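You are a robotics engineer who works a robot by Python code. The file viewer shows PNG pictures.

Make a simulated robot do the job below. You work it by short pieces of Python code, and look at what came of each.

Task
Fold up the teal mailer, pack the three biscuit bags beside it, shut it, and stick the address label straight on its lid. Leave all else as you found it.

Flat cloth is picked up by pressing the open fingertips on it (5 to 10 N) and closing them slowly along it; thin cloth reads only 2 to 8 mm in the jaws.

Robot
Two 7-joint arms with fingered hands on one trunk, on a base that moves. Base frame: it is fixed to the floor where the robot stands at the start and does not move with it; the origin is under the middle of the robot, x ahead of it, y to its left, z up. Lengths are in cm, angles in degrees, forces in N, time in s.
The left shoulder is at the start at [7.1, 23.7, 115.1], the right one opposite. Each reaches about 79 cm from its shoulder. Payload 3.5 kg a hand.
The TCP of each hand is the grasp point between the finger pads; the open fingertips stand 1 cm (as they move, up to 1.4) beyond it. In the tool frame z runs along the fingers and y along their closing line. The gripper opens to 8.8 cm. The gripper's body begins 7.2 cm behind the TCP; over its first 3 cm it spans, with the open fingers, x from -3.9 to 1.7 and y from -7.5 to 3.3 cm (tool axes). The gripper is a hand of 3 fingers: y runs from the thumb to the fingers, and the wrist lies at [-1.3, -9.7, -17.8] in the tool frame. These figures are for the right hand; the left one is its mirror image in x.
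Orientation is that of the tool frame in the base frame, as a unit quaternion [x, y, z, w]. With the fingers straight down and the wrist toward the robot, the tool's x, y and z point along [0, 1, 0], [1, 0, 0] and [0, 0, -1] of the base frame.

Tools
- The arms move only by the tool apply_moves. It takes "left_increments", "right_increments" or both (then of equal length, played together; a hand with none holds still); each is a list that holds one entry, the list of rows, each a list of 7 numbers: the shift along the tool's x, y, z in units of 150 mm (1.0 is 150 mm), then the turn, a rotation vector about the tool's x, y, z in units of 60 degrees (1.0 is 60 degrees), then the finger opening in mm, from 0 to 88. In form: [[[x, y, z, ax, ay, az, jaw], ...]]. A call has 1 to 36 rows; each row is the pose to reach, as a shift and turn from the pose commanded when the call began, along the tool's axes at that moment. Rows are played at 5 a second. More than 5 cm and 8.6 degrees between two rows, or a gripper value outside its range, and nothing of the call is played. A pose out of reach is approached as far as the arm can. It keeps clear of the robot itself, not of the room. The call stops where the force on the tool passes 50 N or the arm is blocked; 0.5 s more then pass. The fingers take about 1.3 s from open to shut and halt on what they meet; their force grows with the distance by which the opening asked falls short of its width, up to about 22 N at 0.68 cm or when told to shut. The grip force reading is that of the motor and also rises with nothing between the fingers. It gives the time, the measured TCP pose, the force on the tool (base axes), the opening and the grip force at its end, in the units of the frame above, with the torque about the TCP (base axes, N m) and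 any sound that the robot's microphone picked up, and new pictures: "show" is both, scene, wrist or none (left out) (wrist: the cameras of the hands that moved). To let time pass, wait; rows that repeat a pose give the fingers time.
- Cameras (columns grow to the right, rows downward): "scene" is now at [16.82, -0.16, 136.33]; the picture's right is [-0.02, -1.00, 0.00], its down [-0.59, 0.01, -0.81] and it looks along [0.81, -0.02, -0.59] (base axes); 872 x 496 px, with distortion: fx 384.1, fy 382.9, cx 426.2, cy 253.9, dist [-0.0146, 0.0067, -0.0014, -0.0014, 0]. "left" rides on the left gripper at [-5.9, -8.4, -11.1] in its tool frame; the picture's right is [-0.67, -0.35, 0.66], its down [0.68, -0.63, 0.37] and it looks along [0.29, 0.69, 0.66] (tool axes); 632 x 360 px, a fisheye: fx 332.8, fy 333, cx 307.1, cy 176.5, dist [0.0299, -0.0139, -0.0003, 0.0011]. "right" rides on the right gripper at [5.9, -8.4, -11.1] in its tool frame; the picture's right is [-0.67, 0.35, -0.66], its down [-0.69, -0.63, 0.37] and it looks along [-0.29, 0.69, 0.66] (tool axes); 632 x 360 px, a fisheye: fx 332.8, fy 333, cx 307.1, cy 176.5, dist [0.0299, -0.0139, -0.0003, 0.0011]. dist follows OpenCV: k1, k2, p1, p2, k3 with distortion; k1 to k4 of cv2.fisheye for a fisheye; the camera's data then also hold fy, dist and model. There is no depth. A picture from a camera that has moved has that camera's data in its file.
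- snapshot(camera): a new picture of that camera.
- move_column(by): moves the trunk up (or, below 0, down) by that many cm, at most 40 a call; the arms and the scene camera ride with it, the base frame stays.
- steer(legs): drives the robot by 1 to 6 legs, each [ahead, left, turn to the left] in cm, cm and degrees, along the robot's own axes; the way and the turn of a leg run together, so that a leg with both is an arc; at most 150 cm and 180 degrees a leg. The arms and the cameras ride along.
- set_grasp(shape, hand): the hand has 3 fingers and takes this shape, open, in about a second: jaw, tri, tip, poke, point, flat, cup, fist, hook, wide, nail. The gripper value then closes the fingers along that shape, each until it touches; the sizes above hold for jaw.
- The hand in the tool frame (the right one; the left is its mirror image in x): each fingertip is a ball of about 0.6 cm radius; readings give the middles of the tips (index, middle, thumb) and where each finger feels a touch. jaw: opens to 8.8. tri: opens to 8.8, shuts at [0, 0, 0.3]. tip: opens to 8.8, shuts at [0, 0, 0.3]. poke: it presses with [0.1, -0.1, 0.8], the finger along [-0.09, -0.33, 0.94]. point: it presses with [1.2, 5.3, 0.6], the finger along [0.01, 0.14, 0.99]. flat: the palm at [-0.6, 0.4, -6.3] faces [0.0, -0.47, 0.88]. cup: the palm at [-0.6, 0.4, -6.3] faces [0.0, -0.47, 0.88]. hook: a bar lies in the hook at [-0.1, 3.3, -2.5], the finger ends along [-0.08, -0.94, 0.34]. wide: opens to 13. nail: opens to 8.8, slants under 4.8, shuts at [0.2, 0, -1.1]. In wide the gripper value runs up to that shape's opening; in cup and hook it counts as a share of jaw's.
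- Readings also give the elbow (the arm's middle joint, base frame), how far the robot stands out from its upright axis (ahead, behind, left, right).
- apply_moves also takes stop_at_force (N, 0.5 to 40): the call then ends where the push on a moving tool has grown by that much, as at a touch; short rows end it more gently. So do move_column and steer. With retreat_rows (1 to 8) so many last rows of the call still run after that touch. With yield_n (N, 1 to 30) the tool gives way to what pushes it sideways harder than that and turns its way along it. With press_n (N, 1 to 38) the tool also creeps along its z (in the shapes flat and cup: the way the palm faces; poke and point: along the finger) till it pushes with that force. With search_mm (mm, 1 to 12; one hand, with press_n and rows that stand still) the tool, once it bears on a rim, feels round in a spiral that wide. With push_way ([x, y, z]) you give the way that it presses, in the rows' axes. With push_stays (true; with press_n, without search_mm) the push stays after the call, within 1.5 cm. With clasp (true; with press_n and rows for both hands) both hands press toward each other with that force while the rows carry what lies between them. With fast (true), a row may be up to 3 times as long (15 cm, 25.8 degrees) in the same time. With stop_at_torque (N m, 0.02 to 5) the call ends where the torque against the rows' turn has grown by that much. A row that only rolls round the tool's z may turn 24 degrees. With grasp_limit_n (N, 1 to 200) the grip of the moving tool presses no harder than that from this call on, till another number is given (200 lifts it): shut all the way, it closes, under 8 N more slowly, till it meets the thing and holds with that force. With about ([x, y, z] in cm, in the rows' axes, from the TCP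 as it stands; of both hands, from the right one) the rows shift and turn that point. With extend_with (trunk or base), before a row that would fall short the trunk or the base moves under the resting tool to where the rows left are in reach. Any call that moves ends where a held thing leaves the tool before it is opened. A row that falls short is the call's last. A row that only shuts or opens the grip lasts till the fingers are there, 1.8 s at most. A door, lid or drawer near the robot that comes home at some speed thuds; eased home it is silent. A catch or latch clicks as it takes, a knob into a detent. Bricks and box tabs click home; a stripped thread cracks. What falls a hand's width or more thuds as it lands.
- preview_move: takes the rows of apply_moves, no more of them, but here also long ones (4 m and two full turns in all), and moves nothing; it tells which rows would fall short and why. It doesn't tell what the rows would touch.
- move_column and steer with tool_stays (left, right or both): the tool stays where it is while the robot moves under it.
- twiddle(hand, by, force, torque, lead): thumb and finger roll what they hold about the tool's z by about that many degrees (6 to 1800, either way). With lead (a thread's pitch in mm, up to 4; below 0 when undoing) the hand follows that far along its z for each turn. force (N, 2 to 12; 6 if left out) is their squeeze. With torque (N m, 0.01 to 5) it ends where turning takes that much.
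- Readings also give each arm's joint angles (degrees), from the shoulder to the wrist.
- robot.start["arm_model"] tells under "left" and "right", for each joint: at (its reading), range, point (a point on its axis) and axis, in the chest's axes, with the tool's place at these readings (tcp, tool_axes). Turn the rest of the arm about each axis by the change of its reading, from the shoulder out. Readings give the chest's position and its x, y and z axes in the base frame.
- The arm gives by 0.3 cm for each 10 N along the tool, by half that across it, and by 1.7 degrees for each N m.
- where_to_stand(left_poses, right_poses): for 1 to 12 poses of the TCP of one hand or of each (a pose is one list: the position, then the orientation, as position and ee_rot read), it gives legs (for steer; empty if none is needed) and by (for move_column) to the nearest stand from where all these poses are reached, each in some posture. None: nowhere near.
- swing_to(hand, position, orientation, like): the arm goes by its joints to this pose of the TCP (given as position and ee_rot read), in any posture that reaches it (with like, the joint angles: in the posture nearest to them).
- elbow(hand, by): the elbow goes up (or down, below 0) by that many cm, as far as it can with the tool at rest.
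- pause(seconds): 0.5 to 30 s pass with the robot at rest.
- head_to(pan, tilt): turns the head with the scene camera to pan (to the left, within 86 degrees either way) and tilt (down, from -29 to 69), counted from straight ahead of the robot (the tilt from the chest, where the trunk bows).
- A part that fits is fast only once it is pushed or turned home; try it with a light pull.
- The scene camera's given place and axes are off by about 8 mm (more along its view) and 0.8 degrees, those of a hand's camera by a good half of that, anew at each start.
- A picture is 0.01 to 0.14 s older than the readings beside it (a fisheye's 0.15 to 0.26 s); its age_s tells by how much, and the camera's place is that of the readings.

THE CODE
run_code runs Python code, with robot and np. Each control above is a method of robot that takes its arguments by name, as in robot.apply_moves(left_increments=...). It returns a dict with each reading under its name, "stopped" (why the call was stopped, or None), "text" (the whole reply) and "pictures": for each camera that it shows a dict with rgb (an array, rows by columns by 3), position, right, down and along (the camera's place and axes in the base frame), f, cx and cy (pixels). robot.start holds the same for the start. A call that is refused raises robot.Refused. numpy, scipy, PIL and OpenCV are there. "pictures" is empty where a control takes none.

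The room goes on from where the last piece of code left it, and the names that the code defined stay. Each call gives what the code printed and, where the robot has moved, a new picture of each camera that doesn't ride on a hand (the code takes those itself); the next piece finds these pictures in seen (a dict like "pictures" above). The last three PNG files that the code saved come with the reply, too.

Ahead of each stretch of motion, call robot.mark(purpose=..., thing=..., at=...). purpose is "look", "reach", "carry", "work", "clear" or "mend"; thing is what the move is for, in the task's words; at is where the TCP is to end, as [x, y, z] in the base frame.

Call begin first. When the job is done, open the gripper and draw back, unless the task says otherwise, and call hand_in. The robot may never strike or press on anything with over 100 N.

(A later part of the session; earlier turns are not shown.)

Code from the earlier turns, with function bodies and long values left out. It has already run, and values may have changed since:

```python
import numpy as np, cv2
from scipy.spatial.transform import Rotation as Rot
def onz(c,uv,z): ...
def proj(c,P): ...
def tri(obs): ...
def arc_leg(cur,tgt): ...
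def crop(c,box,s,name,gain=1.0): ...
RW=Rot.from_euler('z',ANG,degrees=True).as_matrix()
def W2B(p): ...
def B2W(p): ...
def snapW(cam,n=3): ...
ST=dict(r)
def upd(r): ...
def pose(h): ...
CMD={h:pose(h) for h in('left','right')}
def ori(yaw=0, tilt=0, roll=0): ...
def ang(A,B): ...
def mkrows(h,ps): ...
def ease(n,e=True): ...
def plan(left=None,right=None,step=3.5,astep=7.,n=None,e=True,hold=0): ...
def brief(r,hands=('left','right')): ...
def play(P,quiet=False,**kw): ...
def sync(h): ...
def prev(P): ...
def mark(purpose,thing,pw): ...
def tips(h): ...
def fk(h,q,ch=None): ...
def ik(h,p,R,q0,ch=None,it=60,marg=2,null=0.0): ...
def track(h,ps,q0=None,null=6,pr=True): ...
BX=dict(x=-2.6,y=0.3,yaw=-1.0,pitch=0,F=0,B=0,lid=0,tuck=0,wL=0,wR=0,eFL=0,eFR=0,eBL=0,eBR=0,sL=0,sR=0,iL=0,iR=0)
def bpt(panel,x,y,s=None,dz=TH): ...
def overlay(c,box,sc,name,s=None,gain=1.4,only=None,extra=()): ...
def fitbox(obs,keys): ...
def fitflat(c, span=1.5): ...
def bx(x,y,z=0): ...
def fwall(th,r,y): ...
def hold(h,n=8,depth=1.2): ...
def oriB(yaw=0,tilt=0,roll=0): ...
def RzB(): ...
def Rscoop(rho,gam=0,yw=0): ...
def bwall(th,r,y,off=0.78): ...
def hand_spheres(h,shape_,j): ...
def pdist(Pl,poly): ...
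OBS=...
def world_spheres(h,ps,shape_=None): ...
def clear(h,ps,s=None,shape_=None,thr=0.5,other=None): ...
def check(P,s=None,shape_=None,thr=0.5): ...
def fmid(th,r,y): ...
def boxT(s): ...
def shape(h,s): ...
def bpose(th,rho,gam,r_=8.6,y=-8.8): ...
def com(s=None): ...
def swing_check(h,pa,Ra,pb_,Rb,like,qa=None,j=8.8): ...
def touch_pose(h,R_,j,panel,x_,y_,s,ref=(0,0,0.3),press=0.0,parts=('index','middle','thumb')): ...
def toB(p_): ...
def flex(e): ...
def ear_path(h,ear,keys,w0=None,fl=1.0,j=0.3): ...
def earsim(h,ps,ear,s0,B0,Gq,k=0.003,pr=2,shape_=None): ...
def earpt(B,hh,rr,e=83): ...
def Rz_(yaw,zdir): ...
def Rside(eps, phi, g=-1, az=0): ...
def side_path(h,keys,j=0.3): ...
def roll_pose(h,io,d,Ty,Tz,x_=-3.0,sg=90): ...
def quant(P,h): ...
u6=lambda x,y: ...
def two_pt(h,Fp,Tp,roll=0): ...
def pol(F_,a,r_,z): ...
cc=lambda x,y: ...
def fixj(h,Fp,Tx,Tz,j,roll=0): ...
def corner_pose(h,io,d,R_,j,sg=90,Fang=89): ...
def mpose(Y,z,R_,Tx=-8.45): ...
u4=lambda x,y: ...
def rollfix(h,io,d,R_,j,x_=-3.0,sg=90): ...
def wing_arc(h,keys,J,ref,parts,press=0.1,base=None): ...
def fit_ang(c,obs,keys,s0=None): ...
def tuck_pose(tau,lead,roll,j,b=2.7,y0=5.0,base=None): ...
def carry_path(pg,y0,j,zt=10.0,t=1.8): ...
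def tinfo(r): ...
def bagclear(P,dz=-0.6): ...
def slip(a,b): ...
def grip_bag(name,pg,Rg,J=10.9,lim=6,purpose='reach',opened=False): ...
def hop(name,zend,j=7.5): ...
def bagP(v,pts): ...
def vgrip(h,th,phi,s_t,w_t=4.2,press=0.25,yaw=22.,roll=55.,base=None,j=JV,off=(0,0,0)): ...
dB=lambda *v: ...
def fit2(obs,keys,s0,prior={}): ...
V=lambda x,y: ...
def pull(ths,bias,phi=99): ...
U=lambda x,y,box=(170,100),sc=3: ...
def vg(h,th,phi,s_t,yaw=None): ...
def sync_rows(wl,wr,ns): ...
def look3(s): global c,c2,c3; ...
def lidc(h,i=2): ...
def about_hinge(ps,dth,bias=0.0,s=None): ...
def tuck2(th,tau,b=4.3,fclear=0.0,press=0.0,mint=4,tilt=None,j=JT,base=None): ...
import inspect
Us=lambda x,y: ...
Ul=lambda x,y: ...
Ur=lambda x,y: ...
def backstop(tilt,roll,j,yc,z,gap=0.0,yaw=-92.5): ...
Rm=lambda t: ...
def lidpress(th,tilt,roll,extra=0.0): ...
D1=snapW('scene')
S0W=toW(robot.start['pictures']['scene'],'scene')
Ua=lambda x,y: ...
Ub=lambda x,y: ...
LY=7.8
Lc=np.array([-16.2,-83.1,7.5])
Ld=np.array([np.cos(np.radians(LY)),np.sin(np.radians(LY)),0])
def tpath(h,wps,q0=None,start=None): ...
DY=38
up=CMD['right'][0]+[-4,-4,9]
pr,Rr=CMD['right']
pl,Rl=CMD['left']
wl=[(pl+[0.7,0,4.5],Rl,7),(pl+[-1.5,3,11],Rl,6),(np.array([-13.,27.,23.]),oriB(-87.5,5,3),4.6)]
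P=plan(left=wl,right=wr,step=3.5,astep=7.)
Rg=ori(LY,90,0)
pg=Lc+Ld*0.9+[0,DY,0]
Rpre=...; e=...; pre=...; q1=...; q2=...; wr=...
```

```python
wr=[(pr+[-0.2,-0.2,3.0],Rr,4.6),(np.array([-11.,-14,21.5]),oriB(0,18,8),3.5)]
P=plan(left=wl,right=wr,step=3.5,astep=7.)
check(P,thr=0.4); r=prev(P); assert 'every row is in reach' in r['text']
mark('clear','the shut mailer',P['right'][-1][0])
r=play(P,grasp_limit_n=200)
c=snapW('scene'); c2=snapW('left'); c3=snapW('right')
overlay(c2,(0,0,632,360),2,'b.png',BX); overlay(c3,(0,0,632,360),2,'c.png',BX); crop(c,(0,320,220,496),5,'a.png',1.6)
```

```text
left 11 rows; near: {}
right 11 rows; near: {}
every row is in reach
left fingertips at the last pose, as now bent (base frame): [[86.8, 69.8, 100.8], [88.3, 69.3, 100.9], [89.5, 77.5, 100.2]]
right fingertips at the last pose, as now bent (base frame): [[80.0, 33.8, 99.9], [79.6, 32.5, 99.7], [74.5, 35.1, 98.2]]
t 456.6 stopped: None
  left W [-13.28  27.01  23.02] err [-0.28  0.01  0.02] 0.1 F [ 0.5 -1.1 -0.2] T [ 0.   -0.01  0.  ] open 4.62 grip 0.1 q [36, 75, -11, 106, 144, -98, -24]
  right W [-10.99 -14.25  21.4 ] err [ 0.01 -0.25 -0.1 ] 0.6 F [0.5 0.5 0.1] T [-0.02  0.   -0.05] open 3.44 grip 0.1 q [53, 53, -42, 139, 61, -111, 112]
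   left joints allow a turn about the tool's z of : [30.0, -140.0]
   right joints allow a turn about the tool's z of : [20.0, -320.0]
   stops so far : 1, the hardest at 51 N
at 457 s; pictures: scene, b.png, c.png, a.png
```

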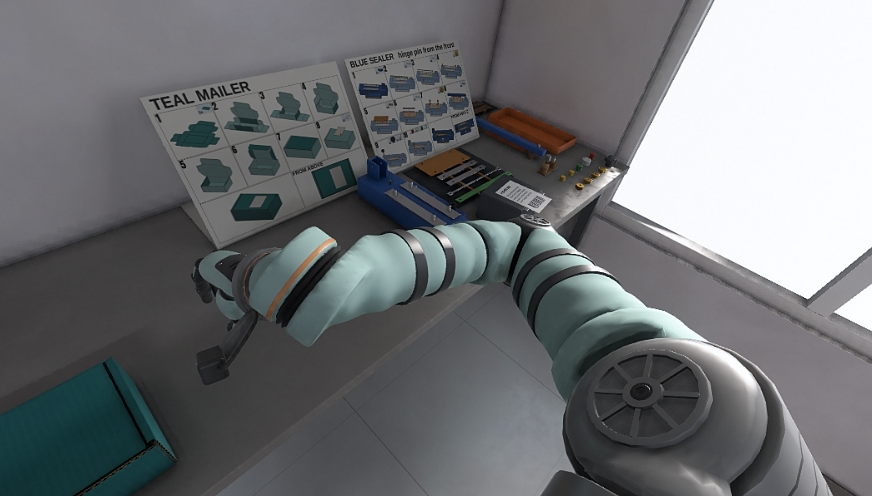

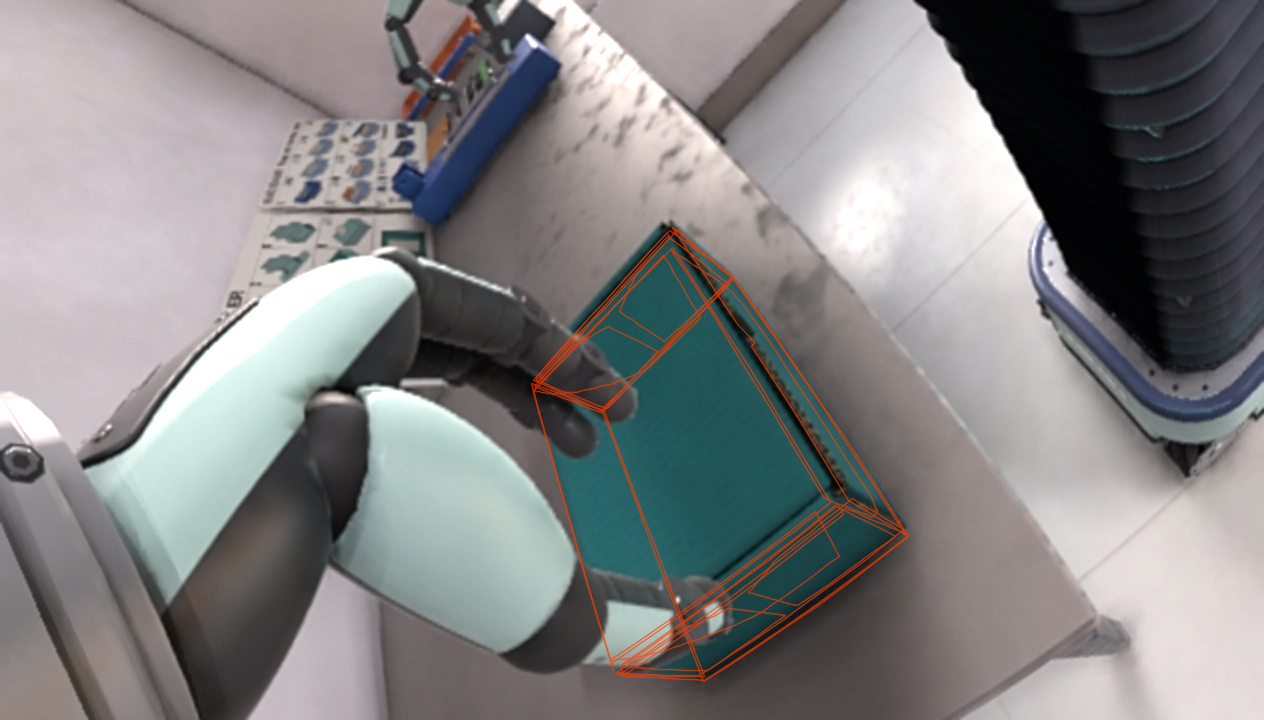

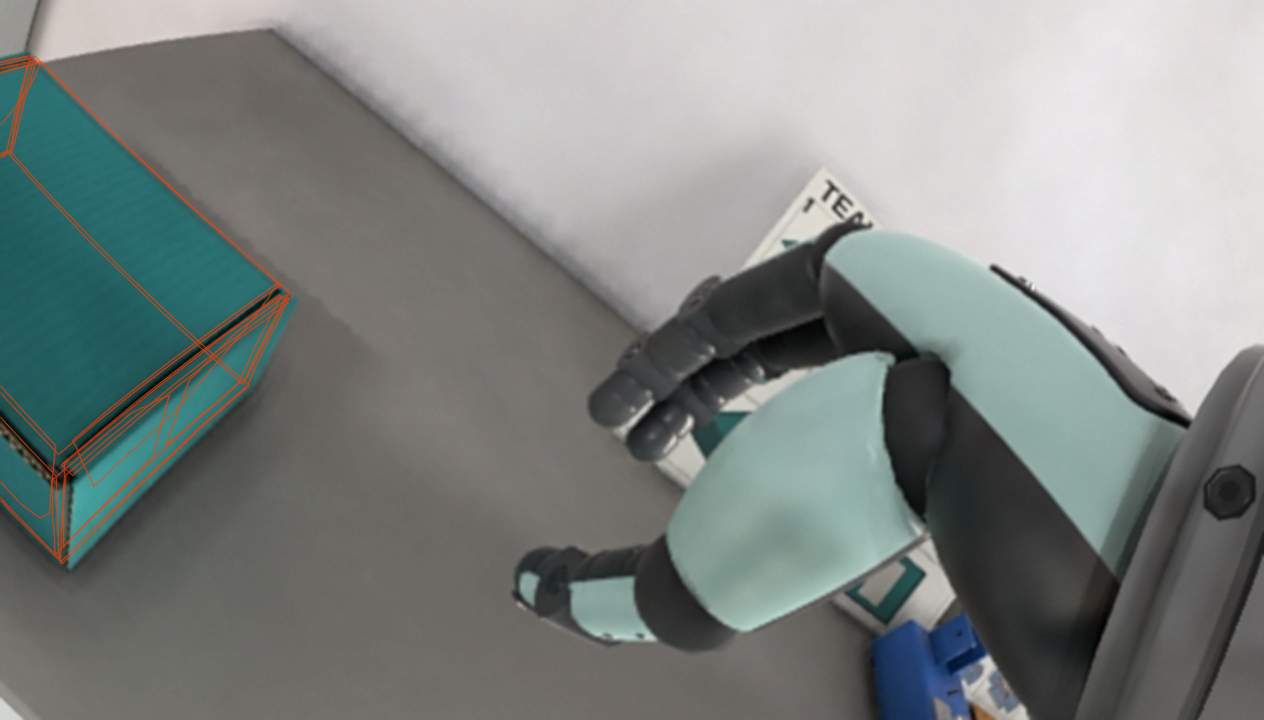

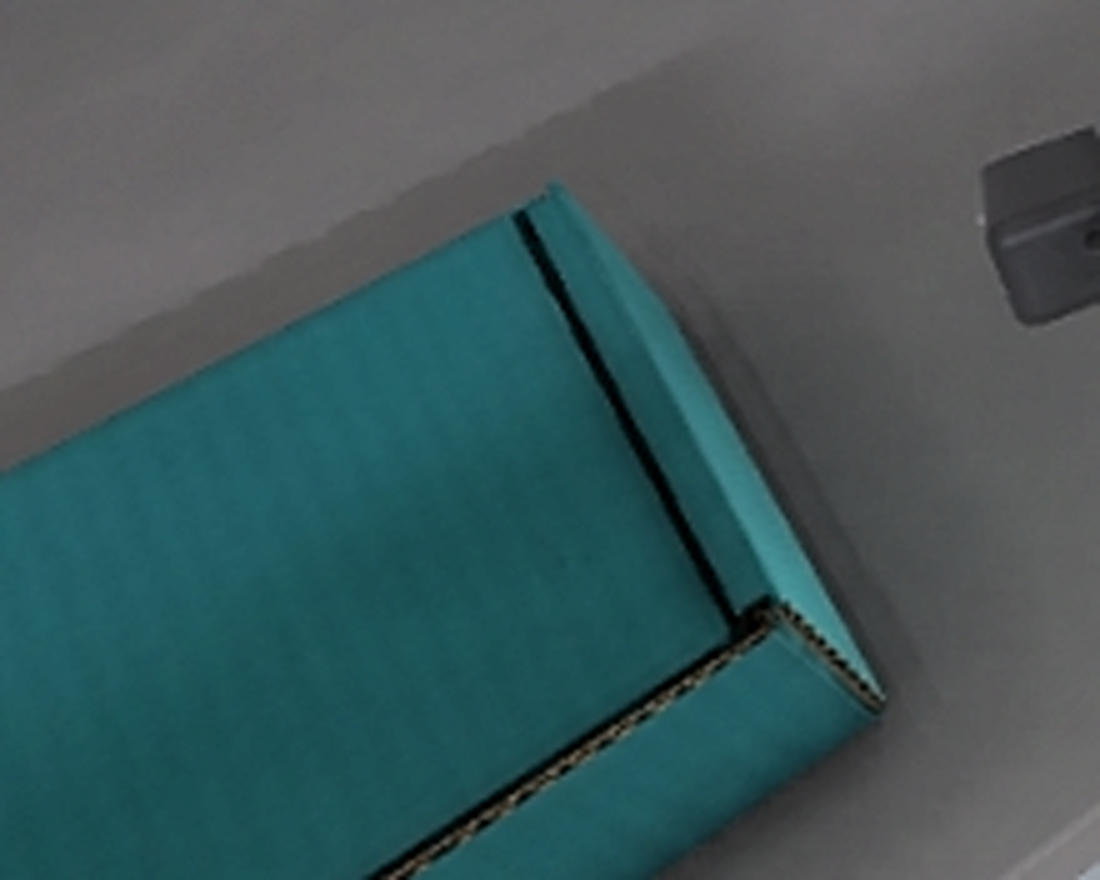

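```python
def swing(h,p_,R_,like):
    r=robot.swing_to(hand=h,position=[float(t) for t in W2B(p_)],orientation=[float(t) for t in Rot.from_matrix(RW@R_).as_quat()],like=[float(t) for t in like]); upd(r)
    CMD[h]=(np.array(p_,float),R_); brief(r,[h]); return r
print(np.round(Rot.from_matrix(RW@pose('right')[1]).as_quat(),3),ST['right_ee_rot'])
pre=pg-Rg[:,2]*8+[0,0,9]; Rpre=ori(LY,78,0)
mark('reach','address label',pre)
r=swing('right',pre,Rpre,[-30,50,0,110,25,62,-11])
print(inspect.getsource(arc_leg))
print({k:v for k,v in ST.items() if 'base' in k or 'chest' in k or 'robot' in k})
```

```text
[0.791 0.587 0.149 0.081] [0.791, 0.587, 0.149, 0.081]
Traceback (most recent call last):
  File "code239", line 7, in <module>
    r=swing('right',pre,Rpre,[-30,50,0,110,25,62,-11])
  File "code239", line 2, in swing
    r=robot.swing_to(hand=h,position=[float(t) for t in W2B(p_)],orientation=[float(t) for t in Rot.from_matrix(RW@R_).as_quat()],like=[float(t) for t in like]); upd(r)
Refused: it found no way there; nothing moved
at 457 s; pictures: scene
```

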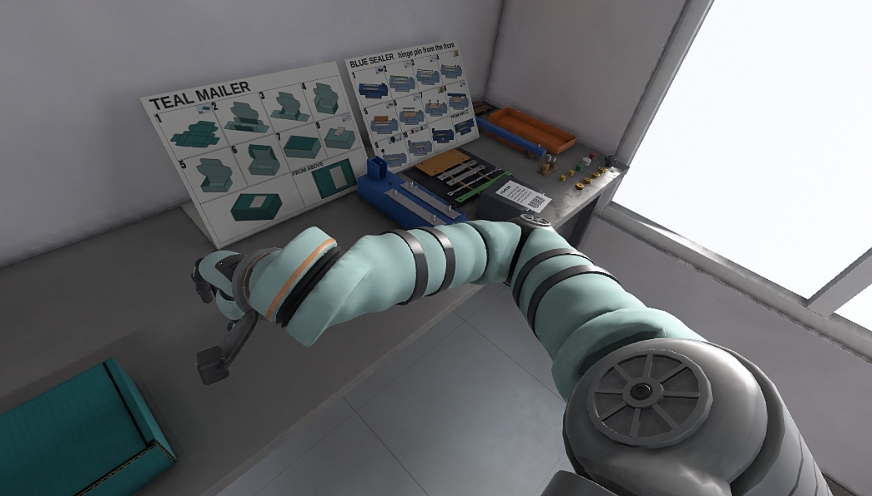

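```python
q1=np.array(ST['right_joint angles'],float); p1=pose('right')[0]
def jpath(q1,q2):
    F=[fk('right',q1+(q2-q1)*t) for t in np.linspace(0,1,13)]
    a_,b_=F[0][0],F[-1][0]; d=(b_-a_)/np.linalg.norm(b_-a_)
    dev=max(np.linalg.norm(np.cross(f[0]-a_,d)) for f in F); sink=min(a_[2],b_[2])-min(f[0][2] for f in F)
    low=min((lambda n_,C_,r__:(C_[:,2]-r__)[C_[:,0]+r__>-19].min() if (C_[:,0]+r__>-19).any() else 99)(*world_spheres('right',(f[0],f[1],3.5))) for f in F)
    return round(dev,1),round(sink,1),round(low,1)
C=[]
for dz,tl,bk in[(9,78,8),(6,82,8),(4,85,7),(2,88,7)]:
    pre=pg-Rg[:,2]*bk+[0,0,dz]; Rpre=ori(LY,tl,0)
    for q0 in([-25,20,25,100,-25,70,20],[-25,35,5,100,0,70,0],[-20,55,-15,100,30,80,-25],[-5,70,-45,100,50,100,-45]):
        q2,e=ik('right',pre,Rpre,np.array(q0,float),it=100,null=0.0); print(dz,tl,q2.round(),round(e,2),jpath(q1,q2),fk('right',q2)[2][3].round()); C.append((pre,Rpre,q2))
```

```text
9 78 [-29.  25.  25. 113. -17.  45.  36.] 0.0 (np.float64(9.6), np.float64(0.0), np.float64(14.6)) [-68. -39.  14.]
9 78 [-34.  41.  14. 112.  15.  49.   7.] 0.0 (np.float64(7.1), np.float64(1.1), np.float64(12.6)) [-69. -45.  20.]
9 78 [-37.  68.  -4. 112.  41.  73. -26.] 0.0 (np.float64(8.8), np.float64(4.4), np.float64(9.9)) [-64. -53.  29.]
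9 78 [-19.  92. -40. 113.  47. 106. -48.] 0.0 (np.float64(11.6), np.float64(5.7), np.float64(8.9)) [-54. -56.  36.]
6 82 [-25.  22.  24. 104. -20.  55.  30.] 0.0 (np.float64(11.0), np.float64(0.0), np.float64(12.1)) [-67. -37.  13.]
6 82 [-30.  39.  10. 104.   8.  59.   4.] 0.0 (np.float64(8.3), np.float64(0.2), np.float64(10.3)) [-68. -44.  18.]
6 82 [-30.  62. -10. 104.  32.  79. -25.] 0.01 (np.float64(8.9), np.float64(2.3), np.float64(8.6)) [-63. -52.  25.]
6 82 [-15.  82. -41. 105.  40. 106. -46.] 0.0 (np.float64(11.3), np.float64(3.4), np.float64(7.8)) [-55. -55.  31.]
4 85 [-21.  20.  22.  98. -22.  62.  25.] 0.0 (np.float64(12.1), np.float64(0.0), np.float64(10.3)) [-65. -37.  11.]
4 85 [-25.  36.   7.  97.   4.  66.   2.] 0.0 (np.float64(9.2), np.float64(0.0), np.float64(8.3)) [-66. -43.  16.]
4 85 [-24.  58. -14.  97.  27.  82. -24.] 0.0 (np.float64(9.1), np.float64(1.0), np.float64(7.6)) [-62. -51.  22.]
4 85 [-10.  76. -43.  98.  36. 106. -45.] 0.01 (np.float64(11.1), np.float64(1.9), np.float64(7.0)) [-55. -55.  28.]
2 88 [-18.  19.  22.  91. -24.  71.  20.] 0.01 (np.float64(13.3), np.float64(0.0), np.float64(8.1)) [-63. -36.  10.]
2 88 [-21.  34.   5.  90.  -0.  74.  -0.] 0.0 (np.float64(10.4), np.float64(0.0), np.float64(6.8)) [-64. -43.  14.]
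2 88 [-20.  54. -16.  91.  21.  88. -24.] 0.0 (np.float64(9.7), np.float64(0.3), np.float64(6.1)) [-61. -49.  20.]
2 88 [ -8.  70. -43.  91.  31. 109. -43.] 0.0 (np.float64(11.2), np.float64(0.9), np.float64(5.8)) [-55. -53.  24.]
at 457 s; pictures: none, as the robot has not moved
```

```python
for i in (1,5,0,4,2,6):
    pre,Rpre,q2=C[i]
    mark('reach','address label',pre)
    try:
        r=swing('right',pre,Rpre,q2); print('took',i); break
    except robot.Refused as e: print(i,e)
else:
    keep=CMD['right']
    prev({'right':[(C[5][0],C[5][1],3.5)]})
```

```text
1 it found no way there; nothing moved
5 it found no way there; nothing moved
0 it found no way there; nothing moved
4 it found no way there; nothing moved
2 it found no way there; nothing moved
6 it found no way there; nothing moved
right hand would fall short: row 1 (row 1: joint 4 at its end (1 is at the shoulder); short by 31.6 cm and 58.0 degrees; another posture of the arm reaches the last pose; with extend_with the robot looks for a place from which the rows are in reach)
right fingertips at the last pose, as now bent (base frame): [[55.7, 8.3, 93.5], [55.5, 7.0, 93.6], [54.9, 8.0, 88.8]]
at 457 s; pictures: scene
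```

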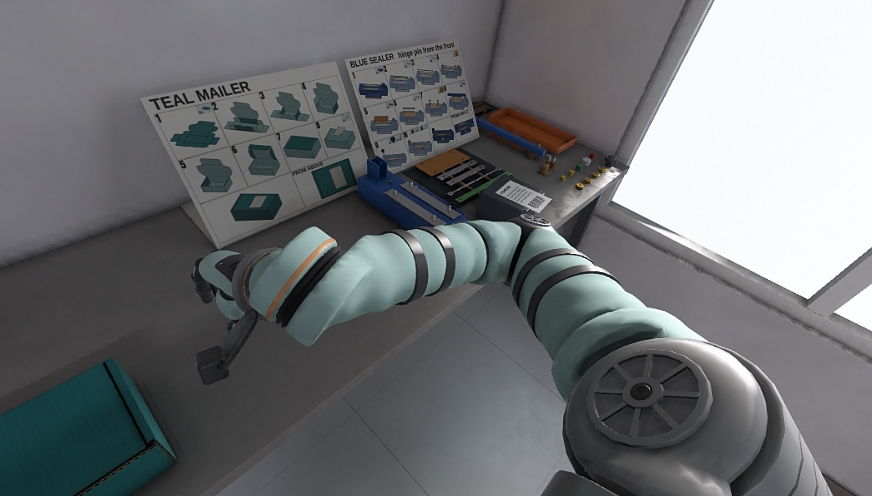

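```python
def jrows(h,q1,q2,end,j=3.5,astep=7.5,step=4.0):
    ts=np.linspace(0,1,201); F=[fk(h,q1+(q2-q1)*t)[:2] for t in ts]
    p0,R0=CMD[h]; d0=p0-F[0][0]; d1=end[0]-F[-1][0]
    r0=Rot.from_matrix(R0@F[0][1].T).as_rotvec(); r1=Rot.from_matrix(end[1]@F[-1][1].T).as_rotvec()
    G_=[(f[0]+d0*(1-t)+d1*t,Rot.from_rotvec(r0*(1-t)+r1*t).as_matrix()@f[1]) for f,t in zip(F,ts)]
    L=np.r_[0,np.cumsum([max(np.linalg.norm(G_[i+1][0]-G_[i][0])/step,ang(G_[i][1],G_[i+1][1])/astep) for i in range(200)])]
    n=int(np.ceil(L[-1]))+2
    return [(*G_[int(round(np.interp(u*L[-1],L,np.arange(201))))],j) for u in ease(n,True)]
PP={}
for i in (5,4,9,8,6,1):
    pre,Rpre,q2=C[i]; ps=jrows('right',q1,q2,(pre,Rpre)); PP[i]=ps
    q=[CMD['right']]+ps
    print(i,len(ps),round(max(ang(q[k][1],q[k+1][1]) for k in range(len(ps))),1),round(max(np.linalg.norm(q[k][0]-q[k+1][0]) for k in range(len(ps))),1))
    r=robot.preview_move(right_increments=mkrows('right',ps)); print(r['text'][:400]); track('right',ps)
```

```text
5 17 7.3 3.9
every row is in reach
right fingertips at the last pose, as now bent (base frame): [[55.7, 8.3, 93.5], [55.5, 7.0, 93.6], [54.9, 8.0, 88.8]]
right maxerr 0.0 qend [-25.  21.  24. 104. -20.  55.  30.] min [ -25.   21.  -42.  104.  -20. -106.   30.] max [ 52.  55.  24. 137.  59.  55. 110.] elbow [-67. -37.  13.]
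4 18 7.5 4.1
every row is in reach
right fingertips at the last pose, as now bent (base frame): [[55.7, 8.3, 93.5], [55.5, 7.0, 93.6], [54.9, 8.0, 88.8]]
right maxerr 0.0 qend [-21.  14.  31. 105. -36.  58.  41.] min [ -21.   14.  -41.  105.  -36. -107.   41.] max [ 52.  52.  31. 138.  59.  58. 111.] elbow [-65. -34.  10.]
9 17 7.6 4.0
every row is in reach
right fingertips at the last pose, as now bent (base frame): [[56.6, 8.2, 91.5], [56.3, 6.8, 91.6], [56.0, 7.8, 86.8]]
right maxerr 0.0 qend [-21.  21.  22.  98. -21.  62.  24.] min [ -21.   21.  -42.   98.  -21. -106.   24.] max [ 52.  54.  22. 137.  59.  62. 110.] elbow [-65. -37.  11.]
8 19 7.3 4.0
every row is in reach
right fingertips at the last pose, as now bent (base frame): [[56.6, 8.2, 91.5], [56.3, 6.8, 91.6], [56.0, 7.8, 86.8]]
right maxerr 0.0 qend [-18.  13.  30.  98. -35.  64.  34.] min [ -18.   13.  -41.   98.  -35. -107.   34.] max [ 52.  52.  30. 137.  59.  64. 111.] elbow [-63. -34.  10.]
6 18 7.2 3.7
every row is in reach
right fingertips at the last pose, as now bent (base frame): [[55.7, 8.3, 93.5], [55.5, 7.0, 93.6], [54.9, 8.0, 88.8]]
right maxerr 0.0 qend [-29.  34.  14. 104.   1.  57.  11.] min [ -29.   34.  -42.  104.    1. -107.   11.] max [ 52.  61.  14. 138.  60.  57. 109.] elbow [-68. -42.  16.]
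1 16 7.2 3.9
every row is in reach
right fingertips at the last pose, as now bent (base frame): [[55.9, 8.3, 96.4], [55.6, 6.9, 96.5], [54.8, 8.0, 91.8]]
right maxerr 0.0 qend [-28.  24.  26. 113. -19.  45.  38.] min [ -28.   24.  -42.  113.  -19. -106.   38.] max [ 52.  57.  26. 138.  59.  45. 110.] elbow [-68. -38.  14.]
at 457 s; pictures: scene
```

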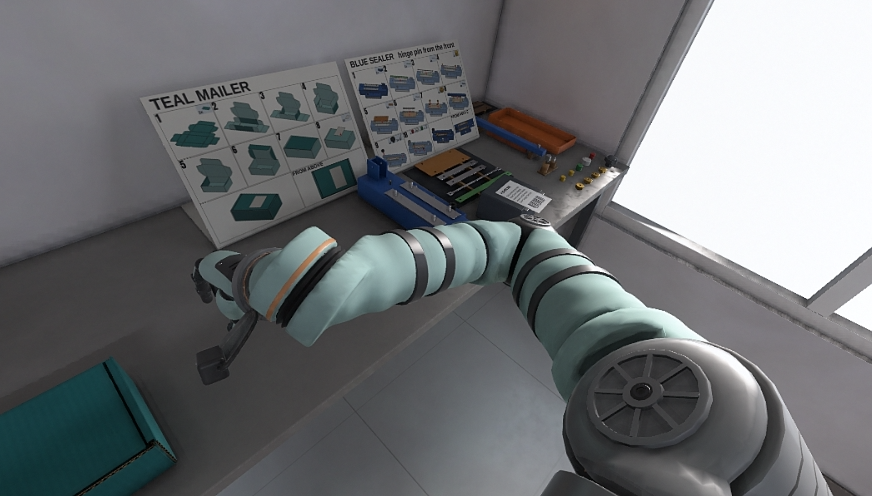

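```python
P={'right':PP[9]}
check(P,thr=3.0)
mark('reach','address label',P['right'][-1][0])
r=play(P)
print({k:v for k,v in ST.items() if not k.startswith(('left','right')) and k not in('text','pictures')})
```

```text
right 17 rows; near: {}
t 461.1 stopped: None
  right W [-22.07 -45.75  11.24] err [ 0.18  0.18 -0.26] 0.7 F [-0.2 -0.2 -1.3] T [ 0.02 -0.    0.  ] open 3.43 grip 0.1 q [-21, 21, 21, 98, -20, 61, 24]
   right joints allow a turn about the tool's z of : [90.0, -200.0]
   stops so far : 1, the hardest at 51 N
{'stopped': None, 't': 461.1, 'trunk travel left (down, up)': [-22.7, 22.8], 'robot x, y, heading': [37.29, 60.47, -19.8], 'stands out': [48.7, 26.3, 58.6, 53.3], 'chest position': [38.56, 60.41, 114.9], 'chest axes': [[0.9327, -0.3327, -0.1393], [0.3359, 0.9419, -0.0002], [0.1313, -0.0466, 0.9902]], 'head pan, tilt': [-44.9, 38.0], 'stopped in row 2 (right hand)': "the force on the tool changed by as much as was asked; the commanded pose now lies on the row's line, as far along as the tool got", 'stopped in row 6 (left hand)': "the force on the tool changed by as much as was asked; the commanded pose now lies on the row's line, as far along as the tool got", 'stopped in row 7 (left hand)': "the force on the tool changed by as much as was asked; the commanded pose now lies on the row's line, as far along as the tool got", 'stopped in row 5 (left hand)': "the force on the tool changed by as much as was asked; the commanded pose now lies on the row's line, as far along as the tool got", 'stopped in row 3 (right hand)': "the force on the tool changed by as much as was asked; the commanded pose now lies on the row's line, as far along as the tool got", 'stops so far': '1, the hardest at 51 N', 'stopped in row 8 (left hand)': 'the force on the tool passed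 its limit at 51 N (the readings are from after the stop); the commanded pose is now the measured one', 'stopped in row 12 (right hand)': 'the held thing left the tool; the commanded pose is now the measured one', 'stopped in row 4 (right hand)': "the force on the tool changed by as much as was asked; the commanded pose now lies on the row's line, as far along as the tool got", 'heard': 'click, click', 'stopped in row 7 (right hand)': "the force on the tool changed by as much as was asked; the commanded pose now lies on the row's line, as far along as the tool got", 'stopped in row 14 (right hand)': 'the held thing left the tool; the commanded pose is now the measured one', 'stopped in row 5 (right hand)': "the force on the tool changed by as much as was asked; the commanded pose now lies on the row's line, as far along as the tool got", 'stopped in row 6 (right hand)': "the force on the tool changed by as much as was asked; the commanded pose now lies on the row's line, as far along as the tool got", 'stopped in row 9 (left hand)': 'the held thing left the tool; the commanded pose is now the measured one', 'stopped in row 8 (right hand)': "the force on the tool changed by as much as was asked; the commanded pose now lies on the row's line, as far along as the tool got"}
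at 461 s; pictures: scene
```

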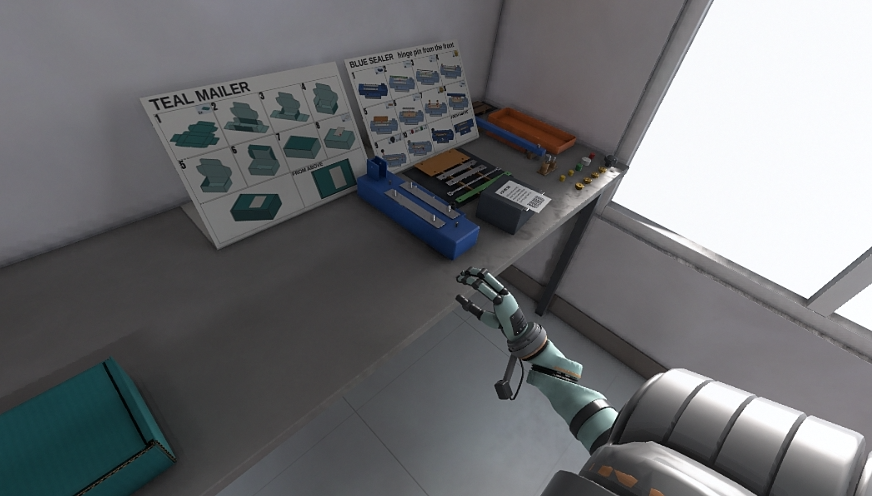

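```python
hW=np.degrees(np.arctan2(RW[1,0],RW[0,0])); print(hW)
def drive(X,Y,H=0.):
    t=W2B([X,Y,0]); leg=arc_leg(ST['robot x, y, heading'],(t[0],t[1],hW+H)); print(np.round(leg,1))
    r=robot.steer(legs=[leg]); upd(r)
    for h in('left','right'): sync(h)
    brief(r); print('robot W',B2W([*ST['robot x, y, heading'][:2],0]).round(1),round(ST['robot x, y, heading'][2]-hW,1)); return r
rb=B2W([*ST['robot x, y, heading'][:2],0]); print(rb)
mark('reach','address label',CMD['right'][0]+[0,-38,0])
r=drive(rb[0],rb[1]-38,ST['robot x, y, heading'][2]-hW)
D2=snapW('scene'); c3=snapW('right')
uv=np.ravel(proj(D2,np.array([-13,-83,7.]))); x2,y2=int(uv[0])-75,int(uv[1])-55; print(x2,y2)
crop(D2,(x2,y2,x2+160,y2+120),7,'a.png',1.2); crop(c3,(0,0,632,360),2,'c.png',1.0)
```

```text
-19.1
[-57.11972142  -2.18698383 -77.95      ]
[  0.5 -38.    0. ]
t 463.6 stopped: None
  left W [-13.1  -10.3   22.75] err [0. 0. 0.] 0.0 F [0.2 0.2 1. ] T [-0.02 -0.02 -0.01] open 4.65 grip 0.1 q [37, 74, -12, 105, 144, -98, -24]
  right W [-21.76 -83.23  11.35] err [0. 0. 0.] 0.0 F [ 0.  -0.3  0. ] T [-0.01 -0.01 -0.02] open 3.43 grip 0.0 q [-21, 21, 21, 98, -20, 61, 24]
   stops so far : 1, the hardest at 51 N
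robot W [-57.1 -39.6 -78. ] -0.6
346 222
at 464 s; pictures: scene, a.png, c.png
```

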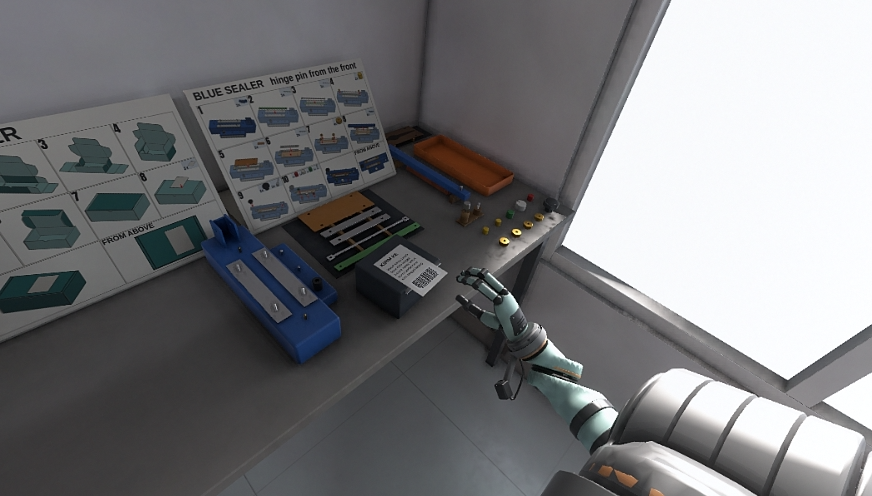

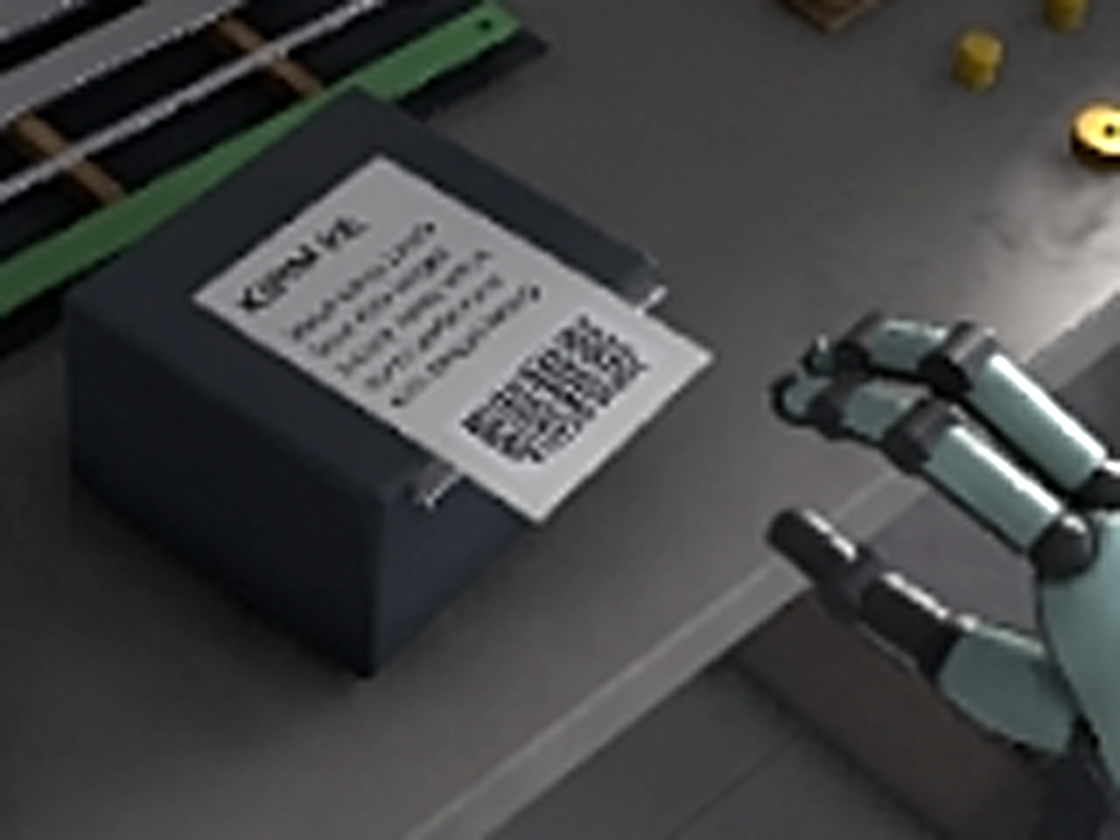

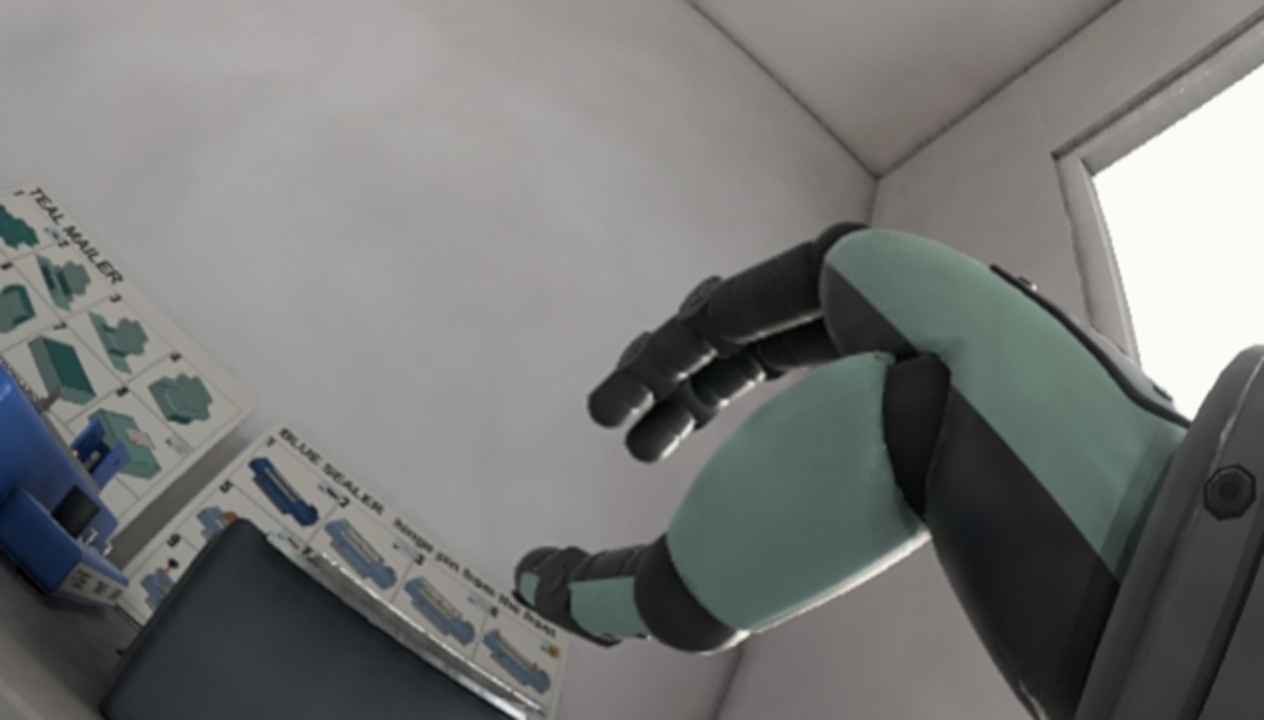

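```python
Uc=lambda x,y:(x2+(x+.5)/7-.5,y2+(y+.5)/7-.5)
LC={}
for n,a_,b_,d_ in[('NL',(405,697),(698,538),(540,522)),('NR',(889,765),(806,428),(714,356)),('FR',(726,230),(468,273),(381,155)),('FL',None,(350,372),(191,297)),('dispTopNL',(258,512),(565,512),(384,494)),('dispBotNL',(165,750),(493,714),(371,681)),('barL',(312,572),(603,520),(424,505)),('barR',(920,645),(748,375),(668,290))]:
    o=[(D1,Ub(*b_)),(D2,Uc(*d_))]+([(S0W,Ua(*a_))] if a_ else [])
    X,e=tri(o); LC[n]=X; print(n,X.round(2),e,'z7.5',onz(D2,Uc(*d_),7.5).round(2),'handcam',(np.ravel(proj(c3,X))*2).round())
for t in tips('right'): 
    u=np.ravel(proj(D2,t)); print(((u-[x2,y2]+.5)*7-.5).round(), (np.ravel(proj(c3,t))*2).round())
print(c3['position'])
crop(c3,(90,240,300,360),6,'c.png',1.5)
```

```text
NL [-16.72 -79.38   7.74] [array([0.3, 0.2]), array([-0.5,  0.2]), array([ 0.5, -0.3])] z7.5 [-16.61 -79.63   7.5 ] handcam [332. 543.]
NR [-15.68 -86.91   7.73] [array([0.1, 0. ]), array([-0.1,  0.3]), array([ 0.2, -0.3])] z7.5 [-15.51 -87.16   7.5 ] handcam [546. 699.]
FR [ -4.33 -85.37   7.79] [array([0.2, 0.2]), array([-0.3,  0.1]), array([ 0.4, -0.4])] z7.5 [ -4.11 -85.66   7.5 ] handcam [407. 666.]
FL [ -5.32 -77.87   7.78] [array([0.1, 0.1]), array([-0.1, -0.1])] z7.5 [ -5.14 -78.04   7.5 ] handcam [265. 561.]
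dispTopNL [-13.74 -76.95   7.96] [array([0.3, 0.4]), array([-0.4,  0.2]), array([ 0.5, -0.7])] z7.5 [-13.47 -77.32   7.5 ] handcam [258. 501.]
dispBotNL [-13.63 -76.92   0.42] [array([0.5, 0.3]), array([-1.,  0.]), array([ 0.6, -0. ])] z7.5 [-17.51 -73.27   7.5 ] handcam [106. 704.]
barL [-14.46 -77.84   7.64] [array([0. , 0.6]), array([ 0.5, -0.2]), array([-0.1, -0.9])] z7.5 [-14.37 -77.83   7.5 ] handcam [276. 524.]
barR [-13.2  -87.64   7.89] [array([0.3, 0.3]), array([-0.4, -0. ]), array([ 0.3, -0.2])] z7.5 [-13.01 -88.02   7.5 ] handcam [533. 703.]
[803. 401.] [621. 399.]
[832. 371.] [654. 435.]
[798. 533.] [556. 570.]
[-33.94691481 -78.98603723   4.14371246]
at 464 s; pictures: c.png
```

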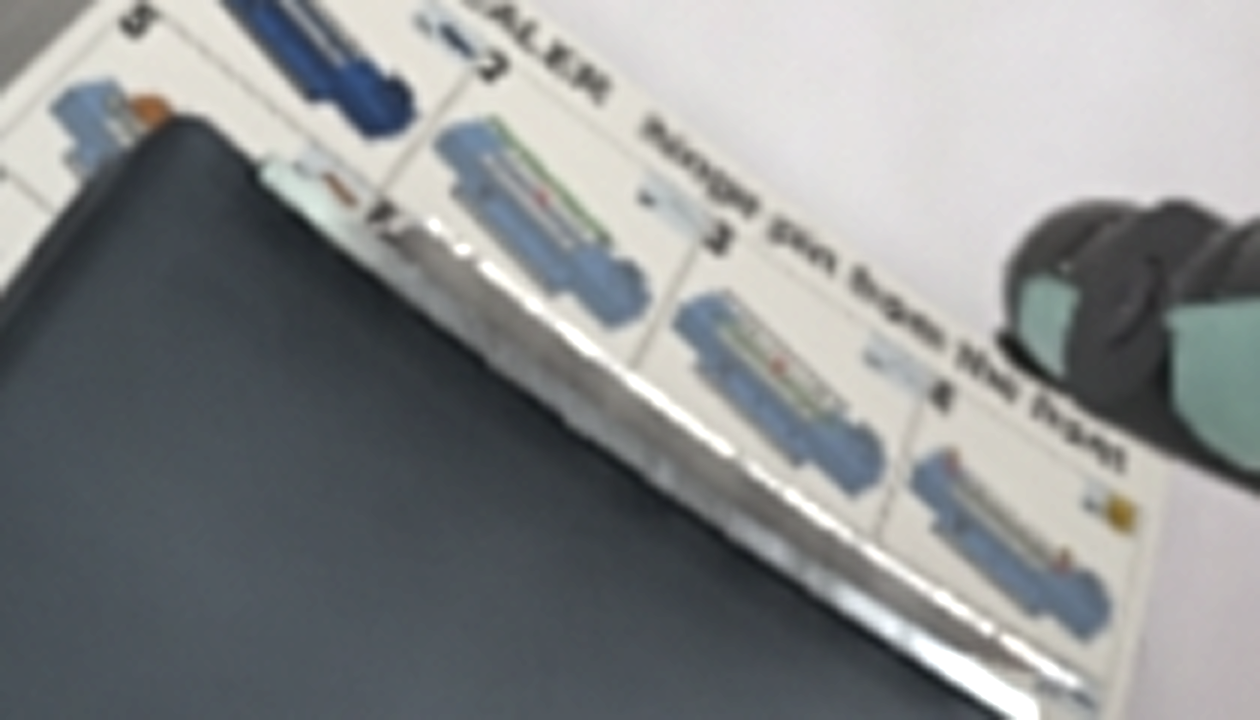

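```python
Uh=lambda x,y:(90+(x+.5)/6-.5,240+(y+.5)/6-.5)
NL,e=tri([(c3,Uh(425,215)),(D2,Uc(540,522))]); print(NL.round(2),e)
NR,e=tri([(c3,Uh(1090,695)),(D2,Uc(714,356))]); print(NR.round(2),e)
d_=(LC['FL']+LC['FR']-LC['NL']-LC['NR'])/2; print('len',np.linalg.norm(d_),'yaw',np.degrees(np.arctan2(d_[1],d_[0])),'w',np.linalg.norm(LC['NL']-LC['NR']))
LY=7.7; Ld=np.array([np.cos(np.radians(LY)),np.sin(np.radians(LY)),0]); Lc=(NL+NR)/2; Lc[2]=7.52; print(Lc)
Rg=ori(LY,90,0); pg=Lc+Ld*0.75
P=plan(right=[(pg-Ld*3.6+[0,0,0.7],ori(LY,89,0),3.0),(pg-Ld*2.0+[0,0,0.05],Rg,2.7),(pg,Rg,2.5)],step=1.6,astep=4)
OBS['disp']=((-13.2,-88.5,0),(-1.5,-76,7.4))
check(P,thr=1.5); r=prev(P); assert 'every row is in reach' in r['text']
mark('reach','address label',pg)
r=play(P); tinfo(r)
D3=snapW('scene'); c3=snapW('right')
crop(D3,(x2,y2,x2+160,y2+120),7,'a.png',1.2); crop(c3,(160,120,480,360),4,'c.png',1.3)
```

```text
[-16.65 -79.42   7.52] [array([3.3, 0.4]), array([-0.7,  0.7])]
[-15.47 -87.14   7.44] [array([1.1, 0.1]), array([-0.3,  0.1])]
len 11.480281639388739 yaw 7.65871702662273 w 7.5995099955858265
[-16.05959512 -83.27763836   7.52      ]
right 7 rows; near: {'thumb-disp': [1.3, 6, 6]}
every row is in reach
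right fingertips at the last pose, as now bent (base frame): [[50.6, -29.4, 87.7], [50.4, -30.8, 87.7], [50.6, -29.9, 83.0]]
t 465.4 stopped: None
  right W [-15.34 -83.2    7.32] err [-0.03 -0.02 -0.2 ] 0.2 F [0.9 0.6 0.4] T [ 0.01 -0.01  0.  ] open 2.47 grip 0.1 q [-6, 21, 18, 78, -24, 73, 14]
   right joints allow a turn about the tool's z of : [90.0, -190.0]
   stops so far : 1, the hardest at 51 N
 tool tips [[0.42, 1.73, 0.22], [-0.9, 1.92, 0.29], [0.07, -1.98, 0.24]] z [9.05 9.24 5.34]
at 465 s; pictures: scene, a.png, c.png
```

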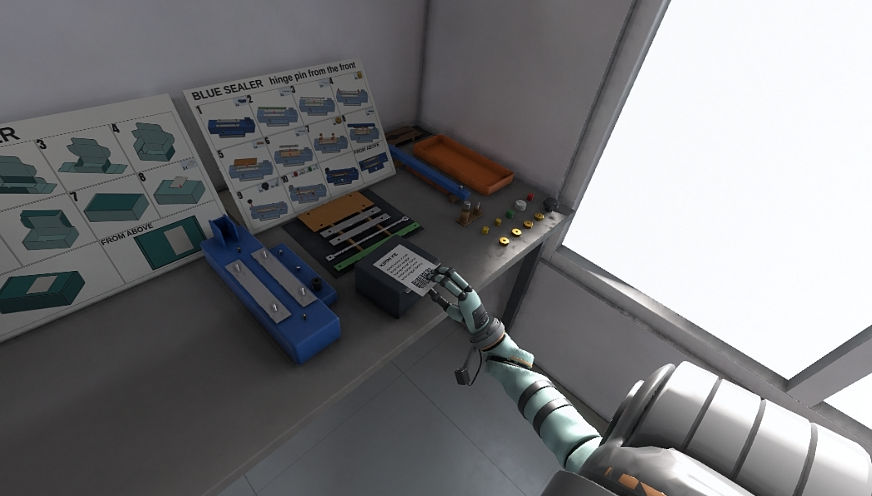

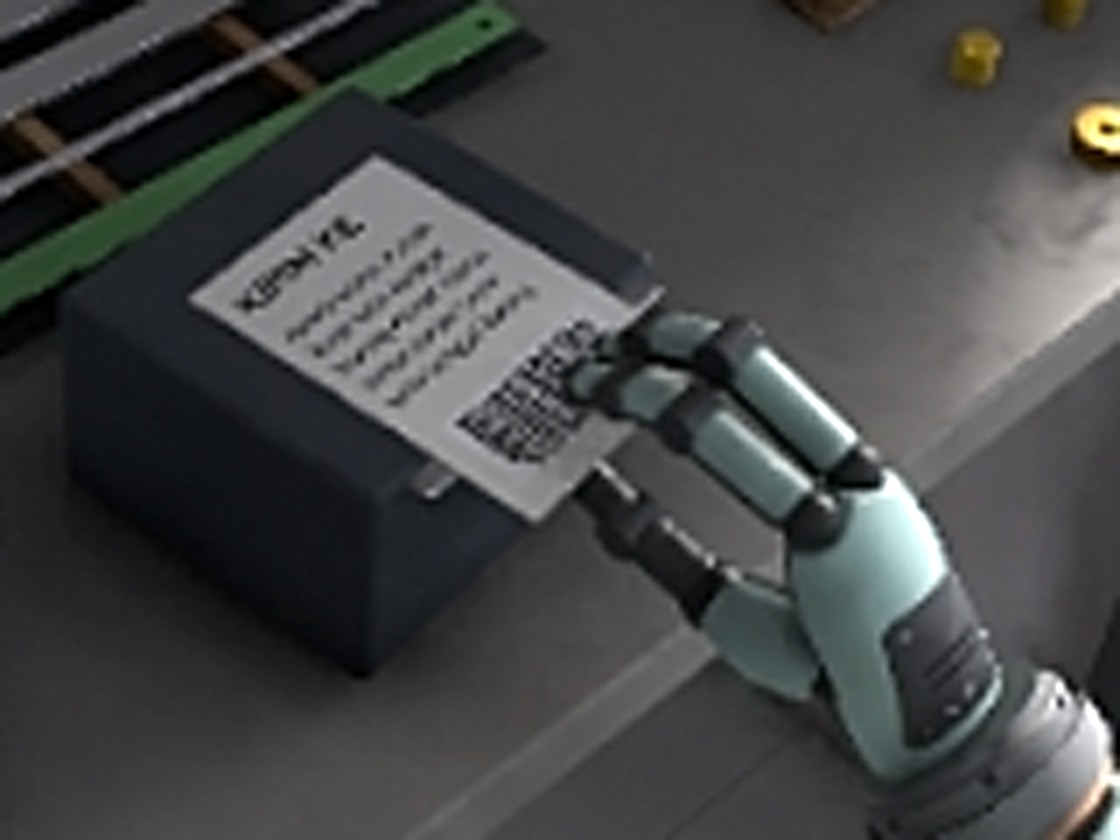

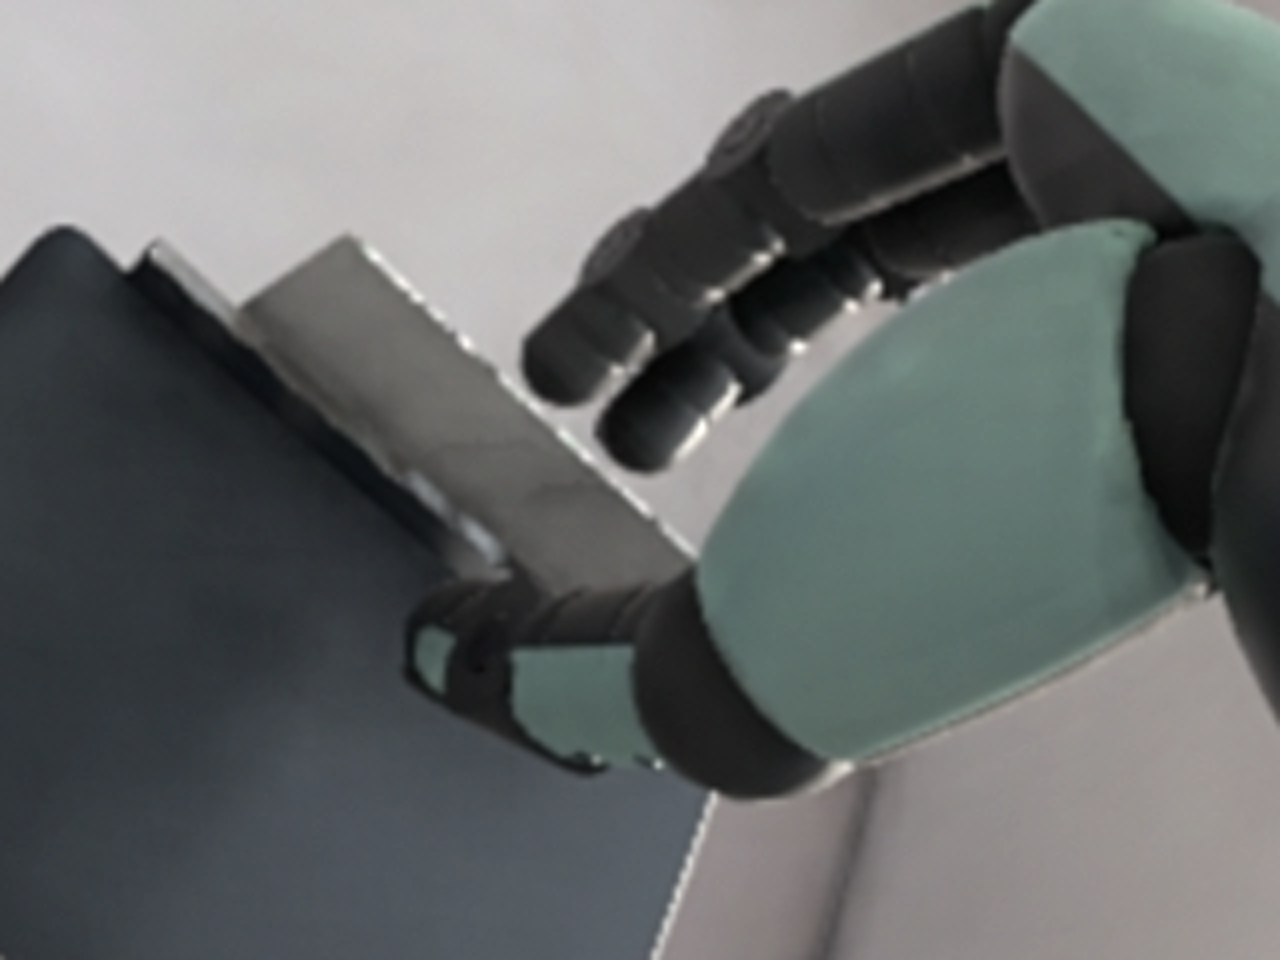

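```python
Uk=lambda x,y:(160+(x+.5)/4-.5,120+(y+.5)/4-.5)
pp,RR=pose('right')
X,e=tri([(c3,Uk(350,235)),(D3,Uc(536,522))]); print(X.round(2),e,((X-pp)@RR).round(2))
for z in(7.3,7.5,7.7):
    print(z,[((onz(c3,Uk(*u),z)-pp)@RR).round(2).tolist() for u in[(350,235),(520,388),(690,555),(236,318)]])
for t in tips('right'): 
    u=np.ravel(proj(c3,t)); print(((u-[160,120]+.5)*4-.5).round())
```

```text
[-16.42 -79.64   7.27] [array([3.3, 0.5]), array([-0.7,  0.4])] [ 3.67 -0.06 -0.59]
7.3 [[3.75, -0.03, -0.43], [1.34, -0.02, -0.52], [-1.58, -0.02, -0.37], [3.73, -0.02, 2.15]]
7.5 [[3.7, 0.17, -0.18], [1.23, 0.18, -0.27], [-1.76, 0.18, -0.12], [3.68, 0.18, 2.46]]
7.7 [[3.65, 0.37, 0.07], [1.12, 0.38, -0.02], [-1.94, 0.38, 0.13], [3.63, 0.38, 2.77]]
[591. 351.]
[664. 412.]
[489. 619.]
at 465 s; pictures: none, as the robot has not moved
```

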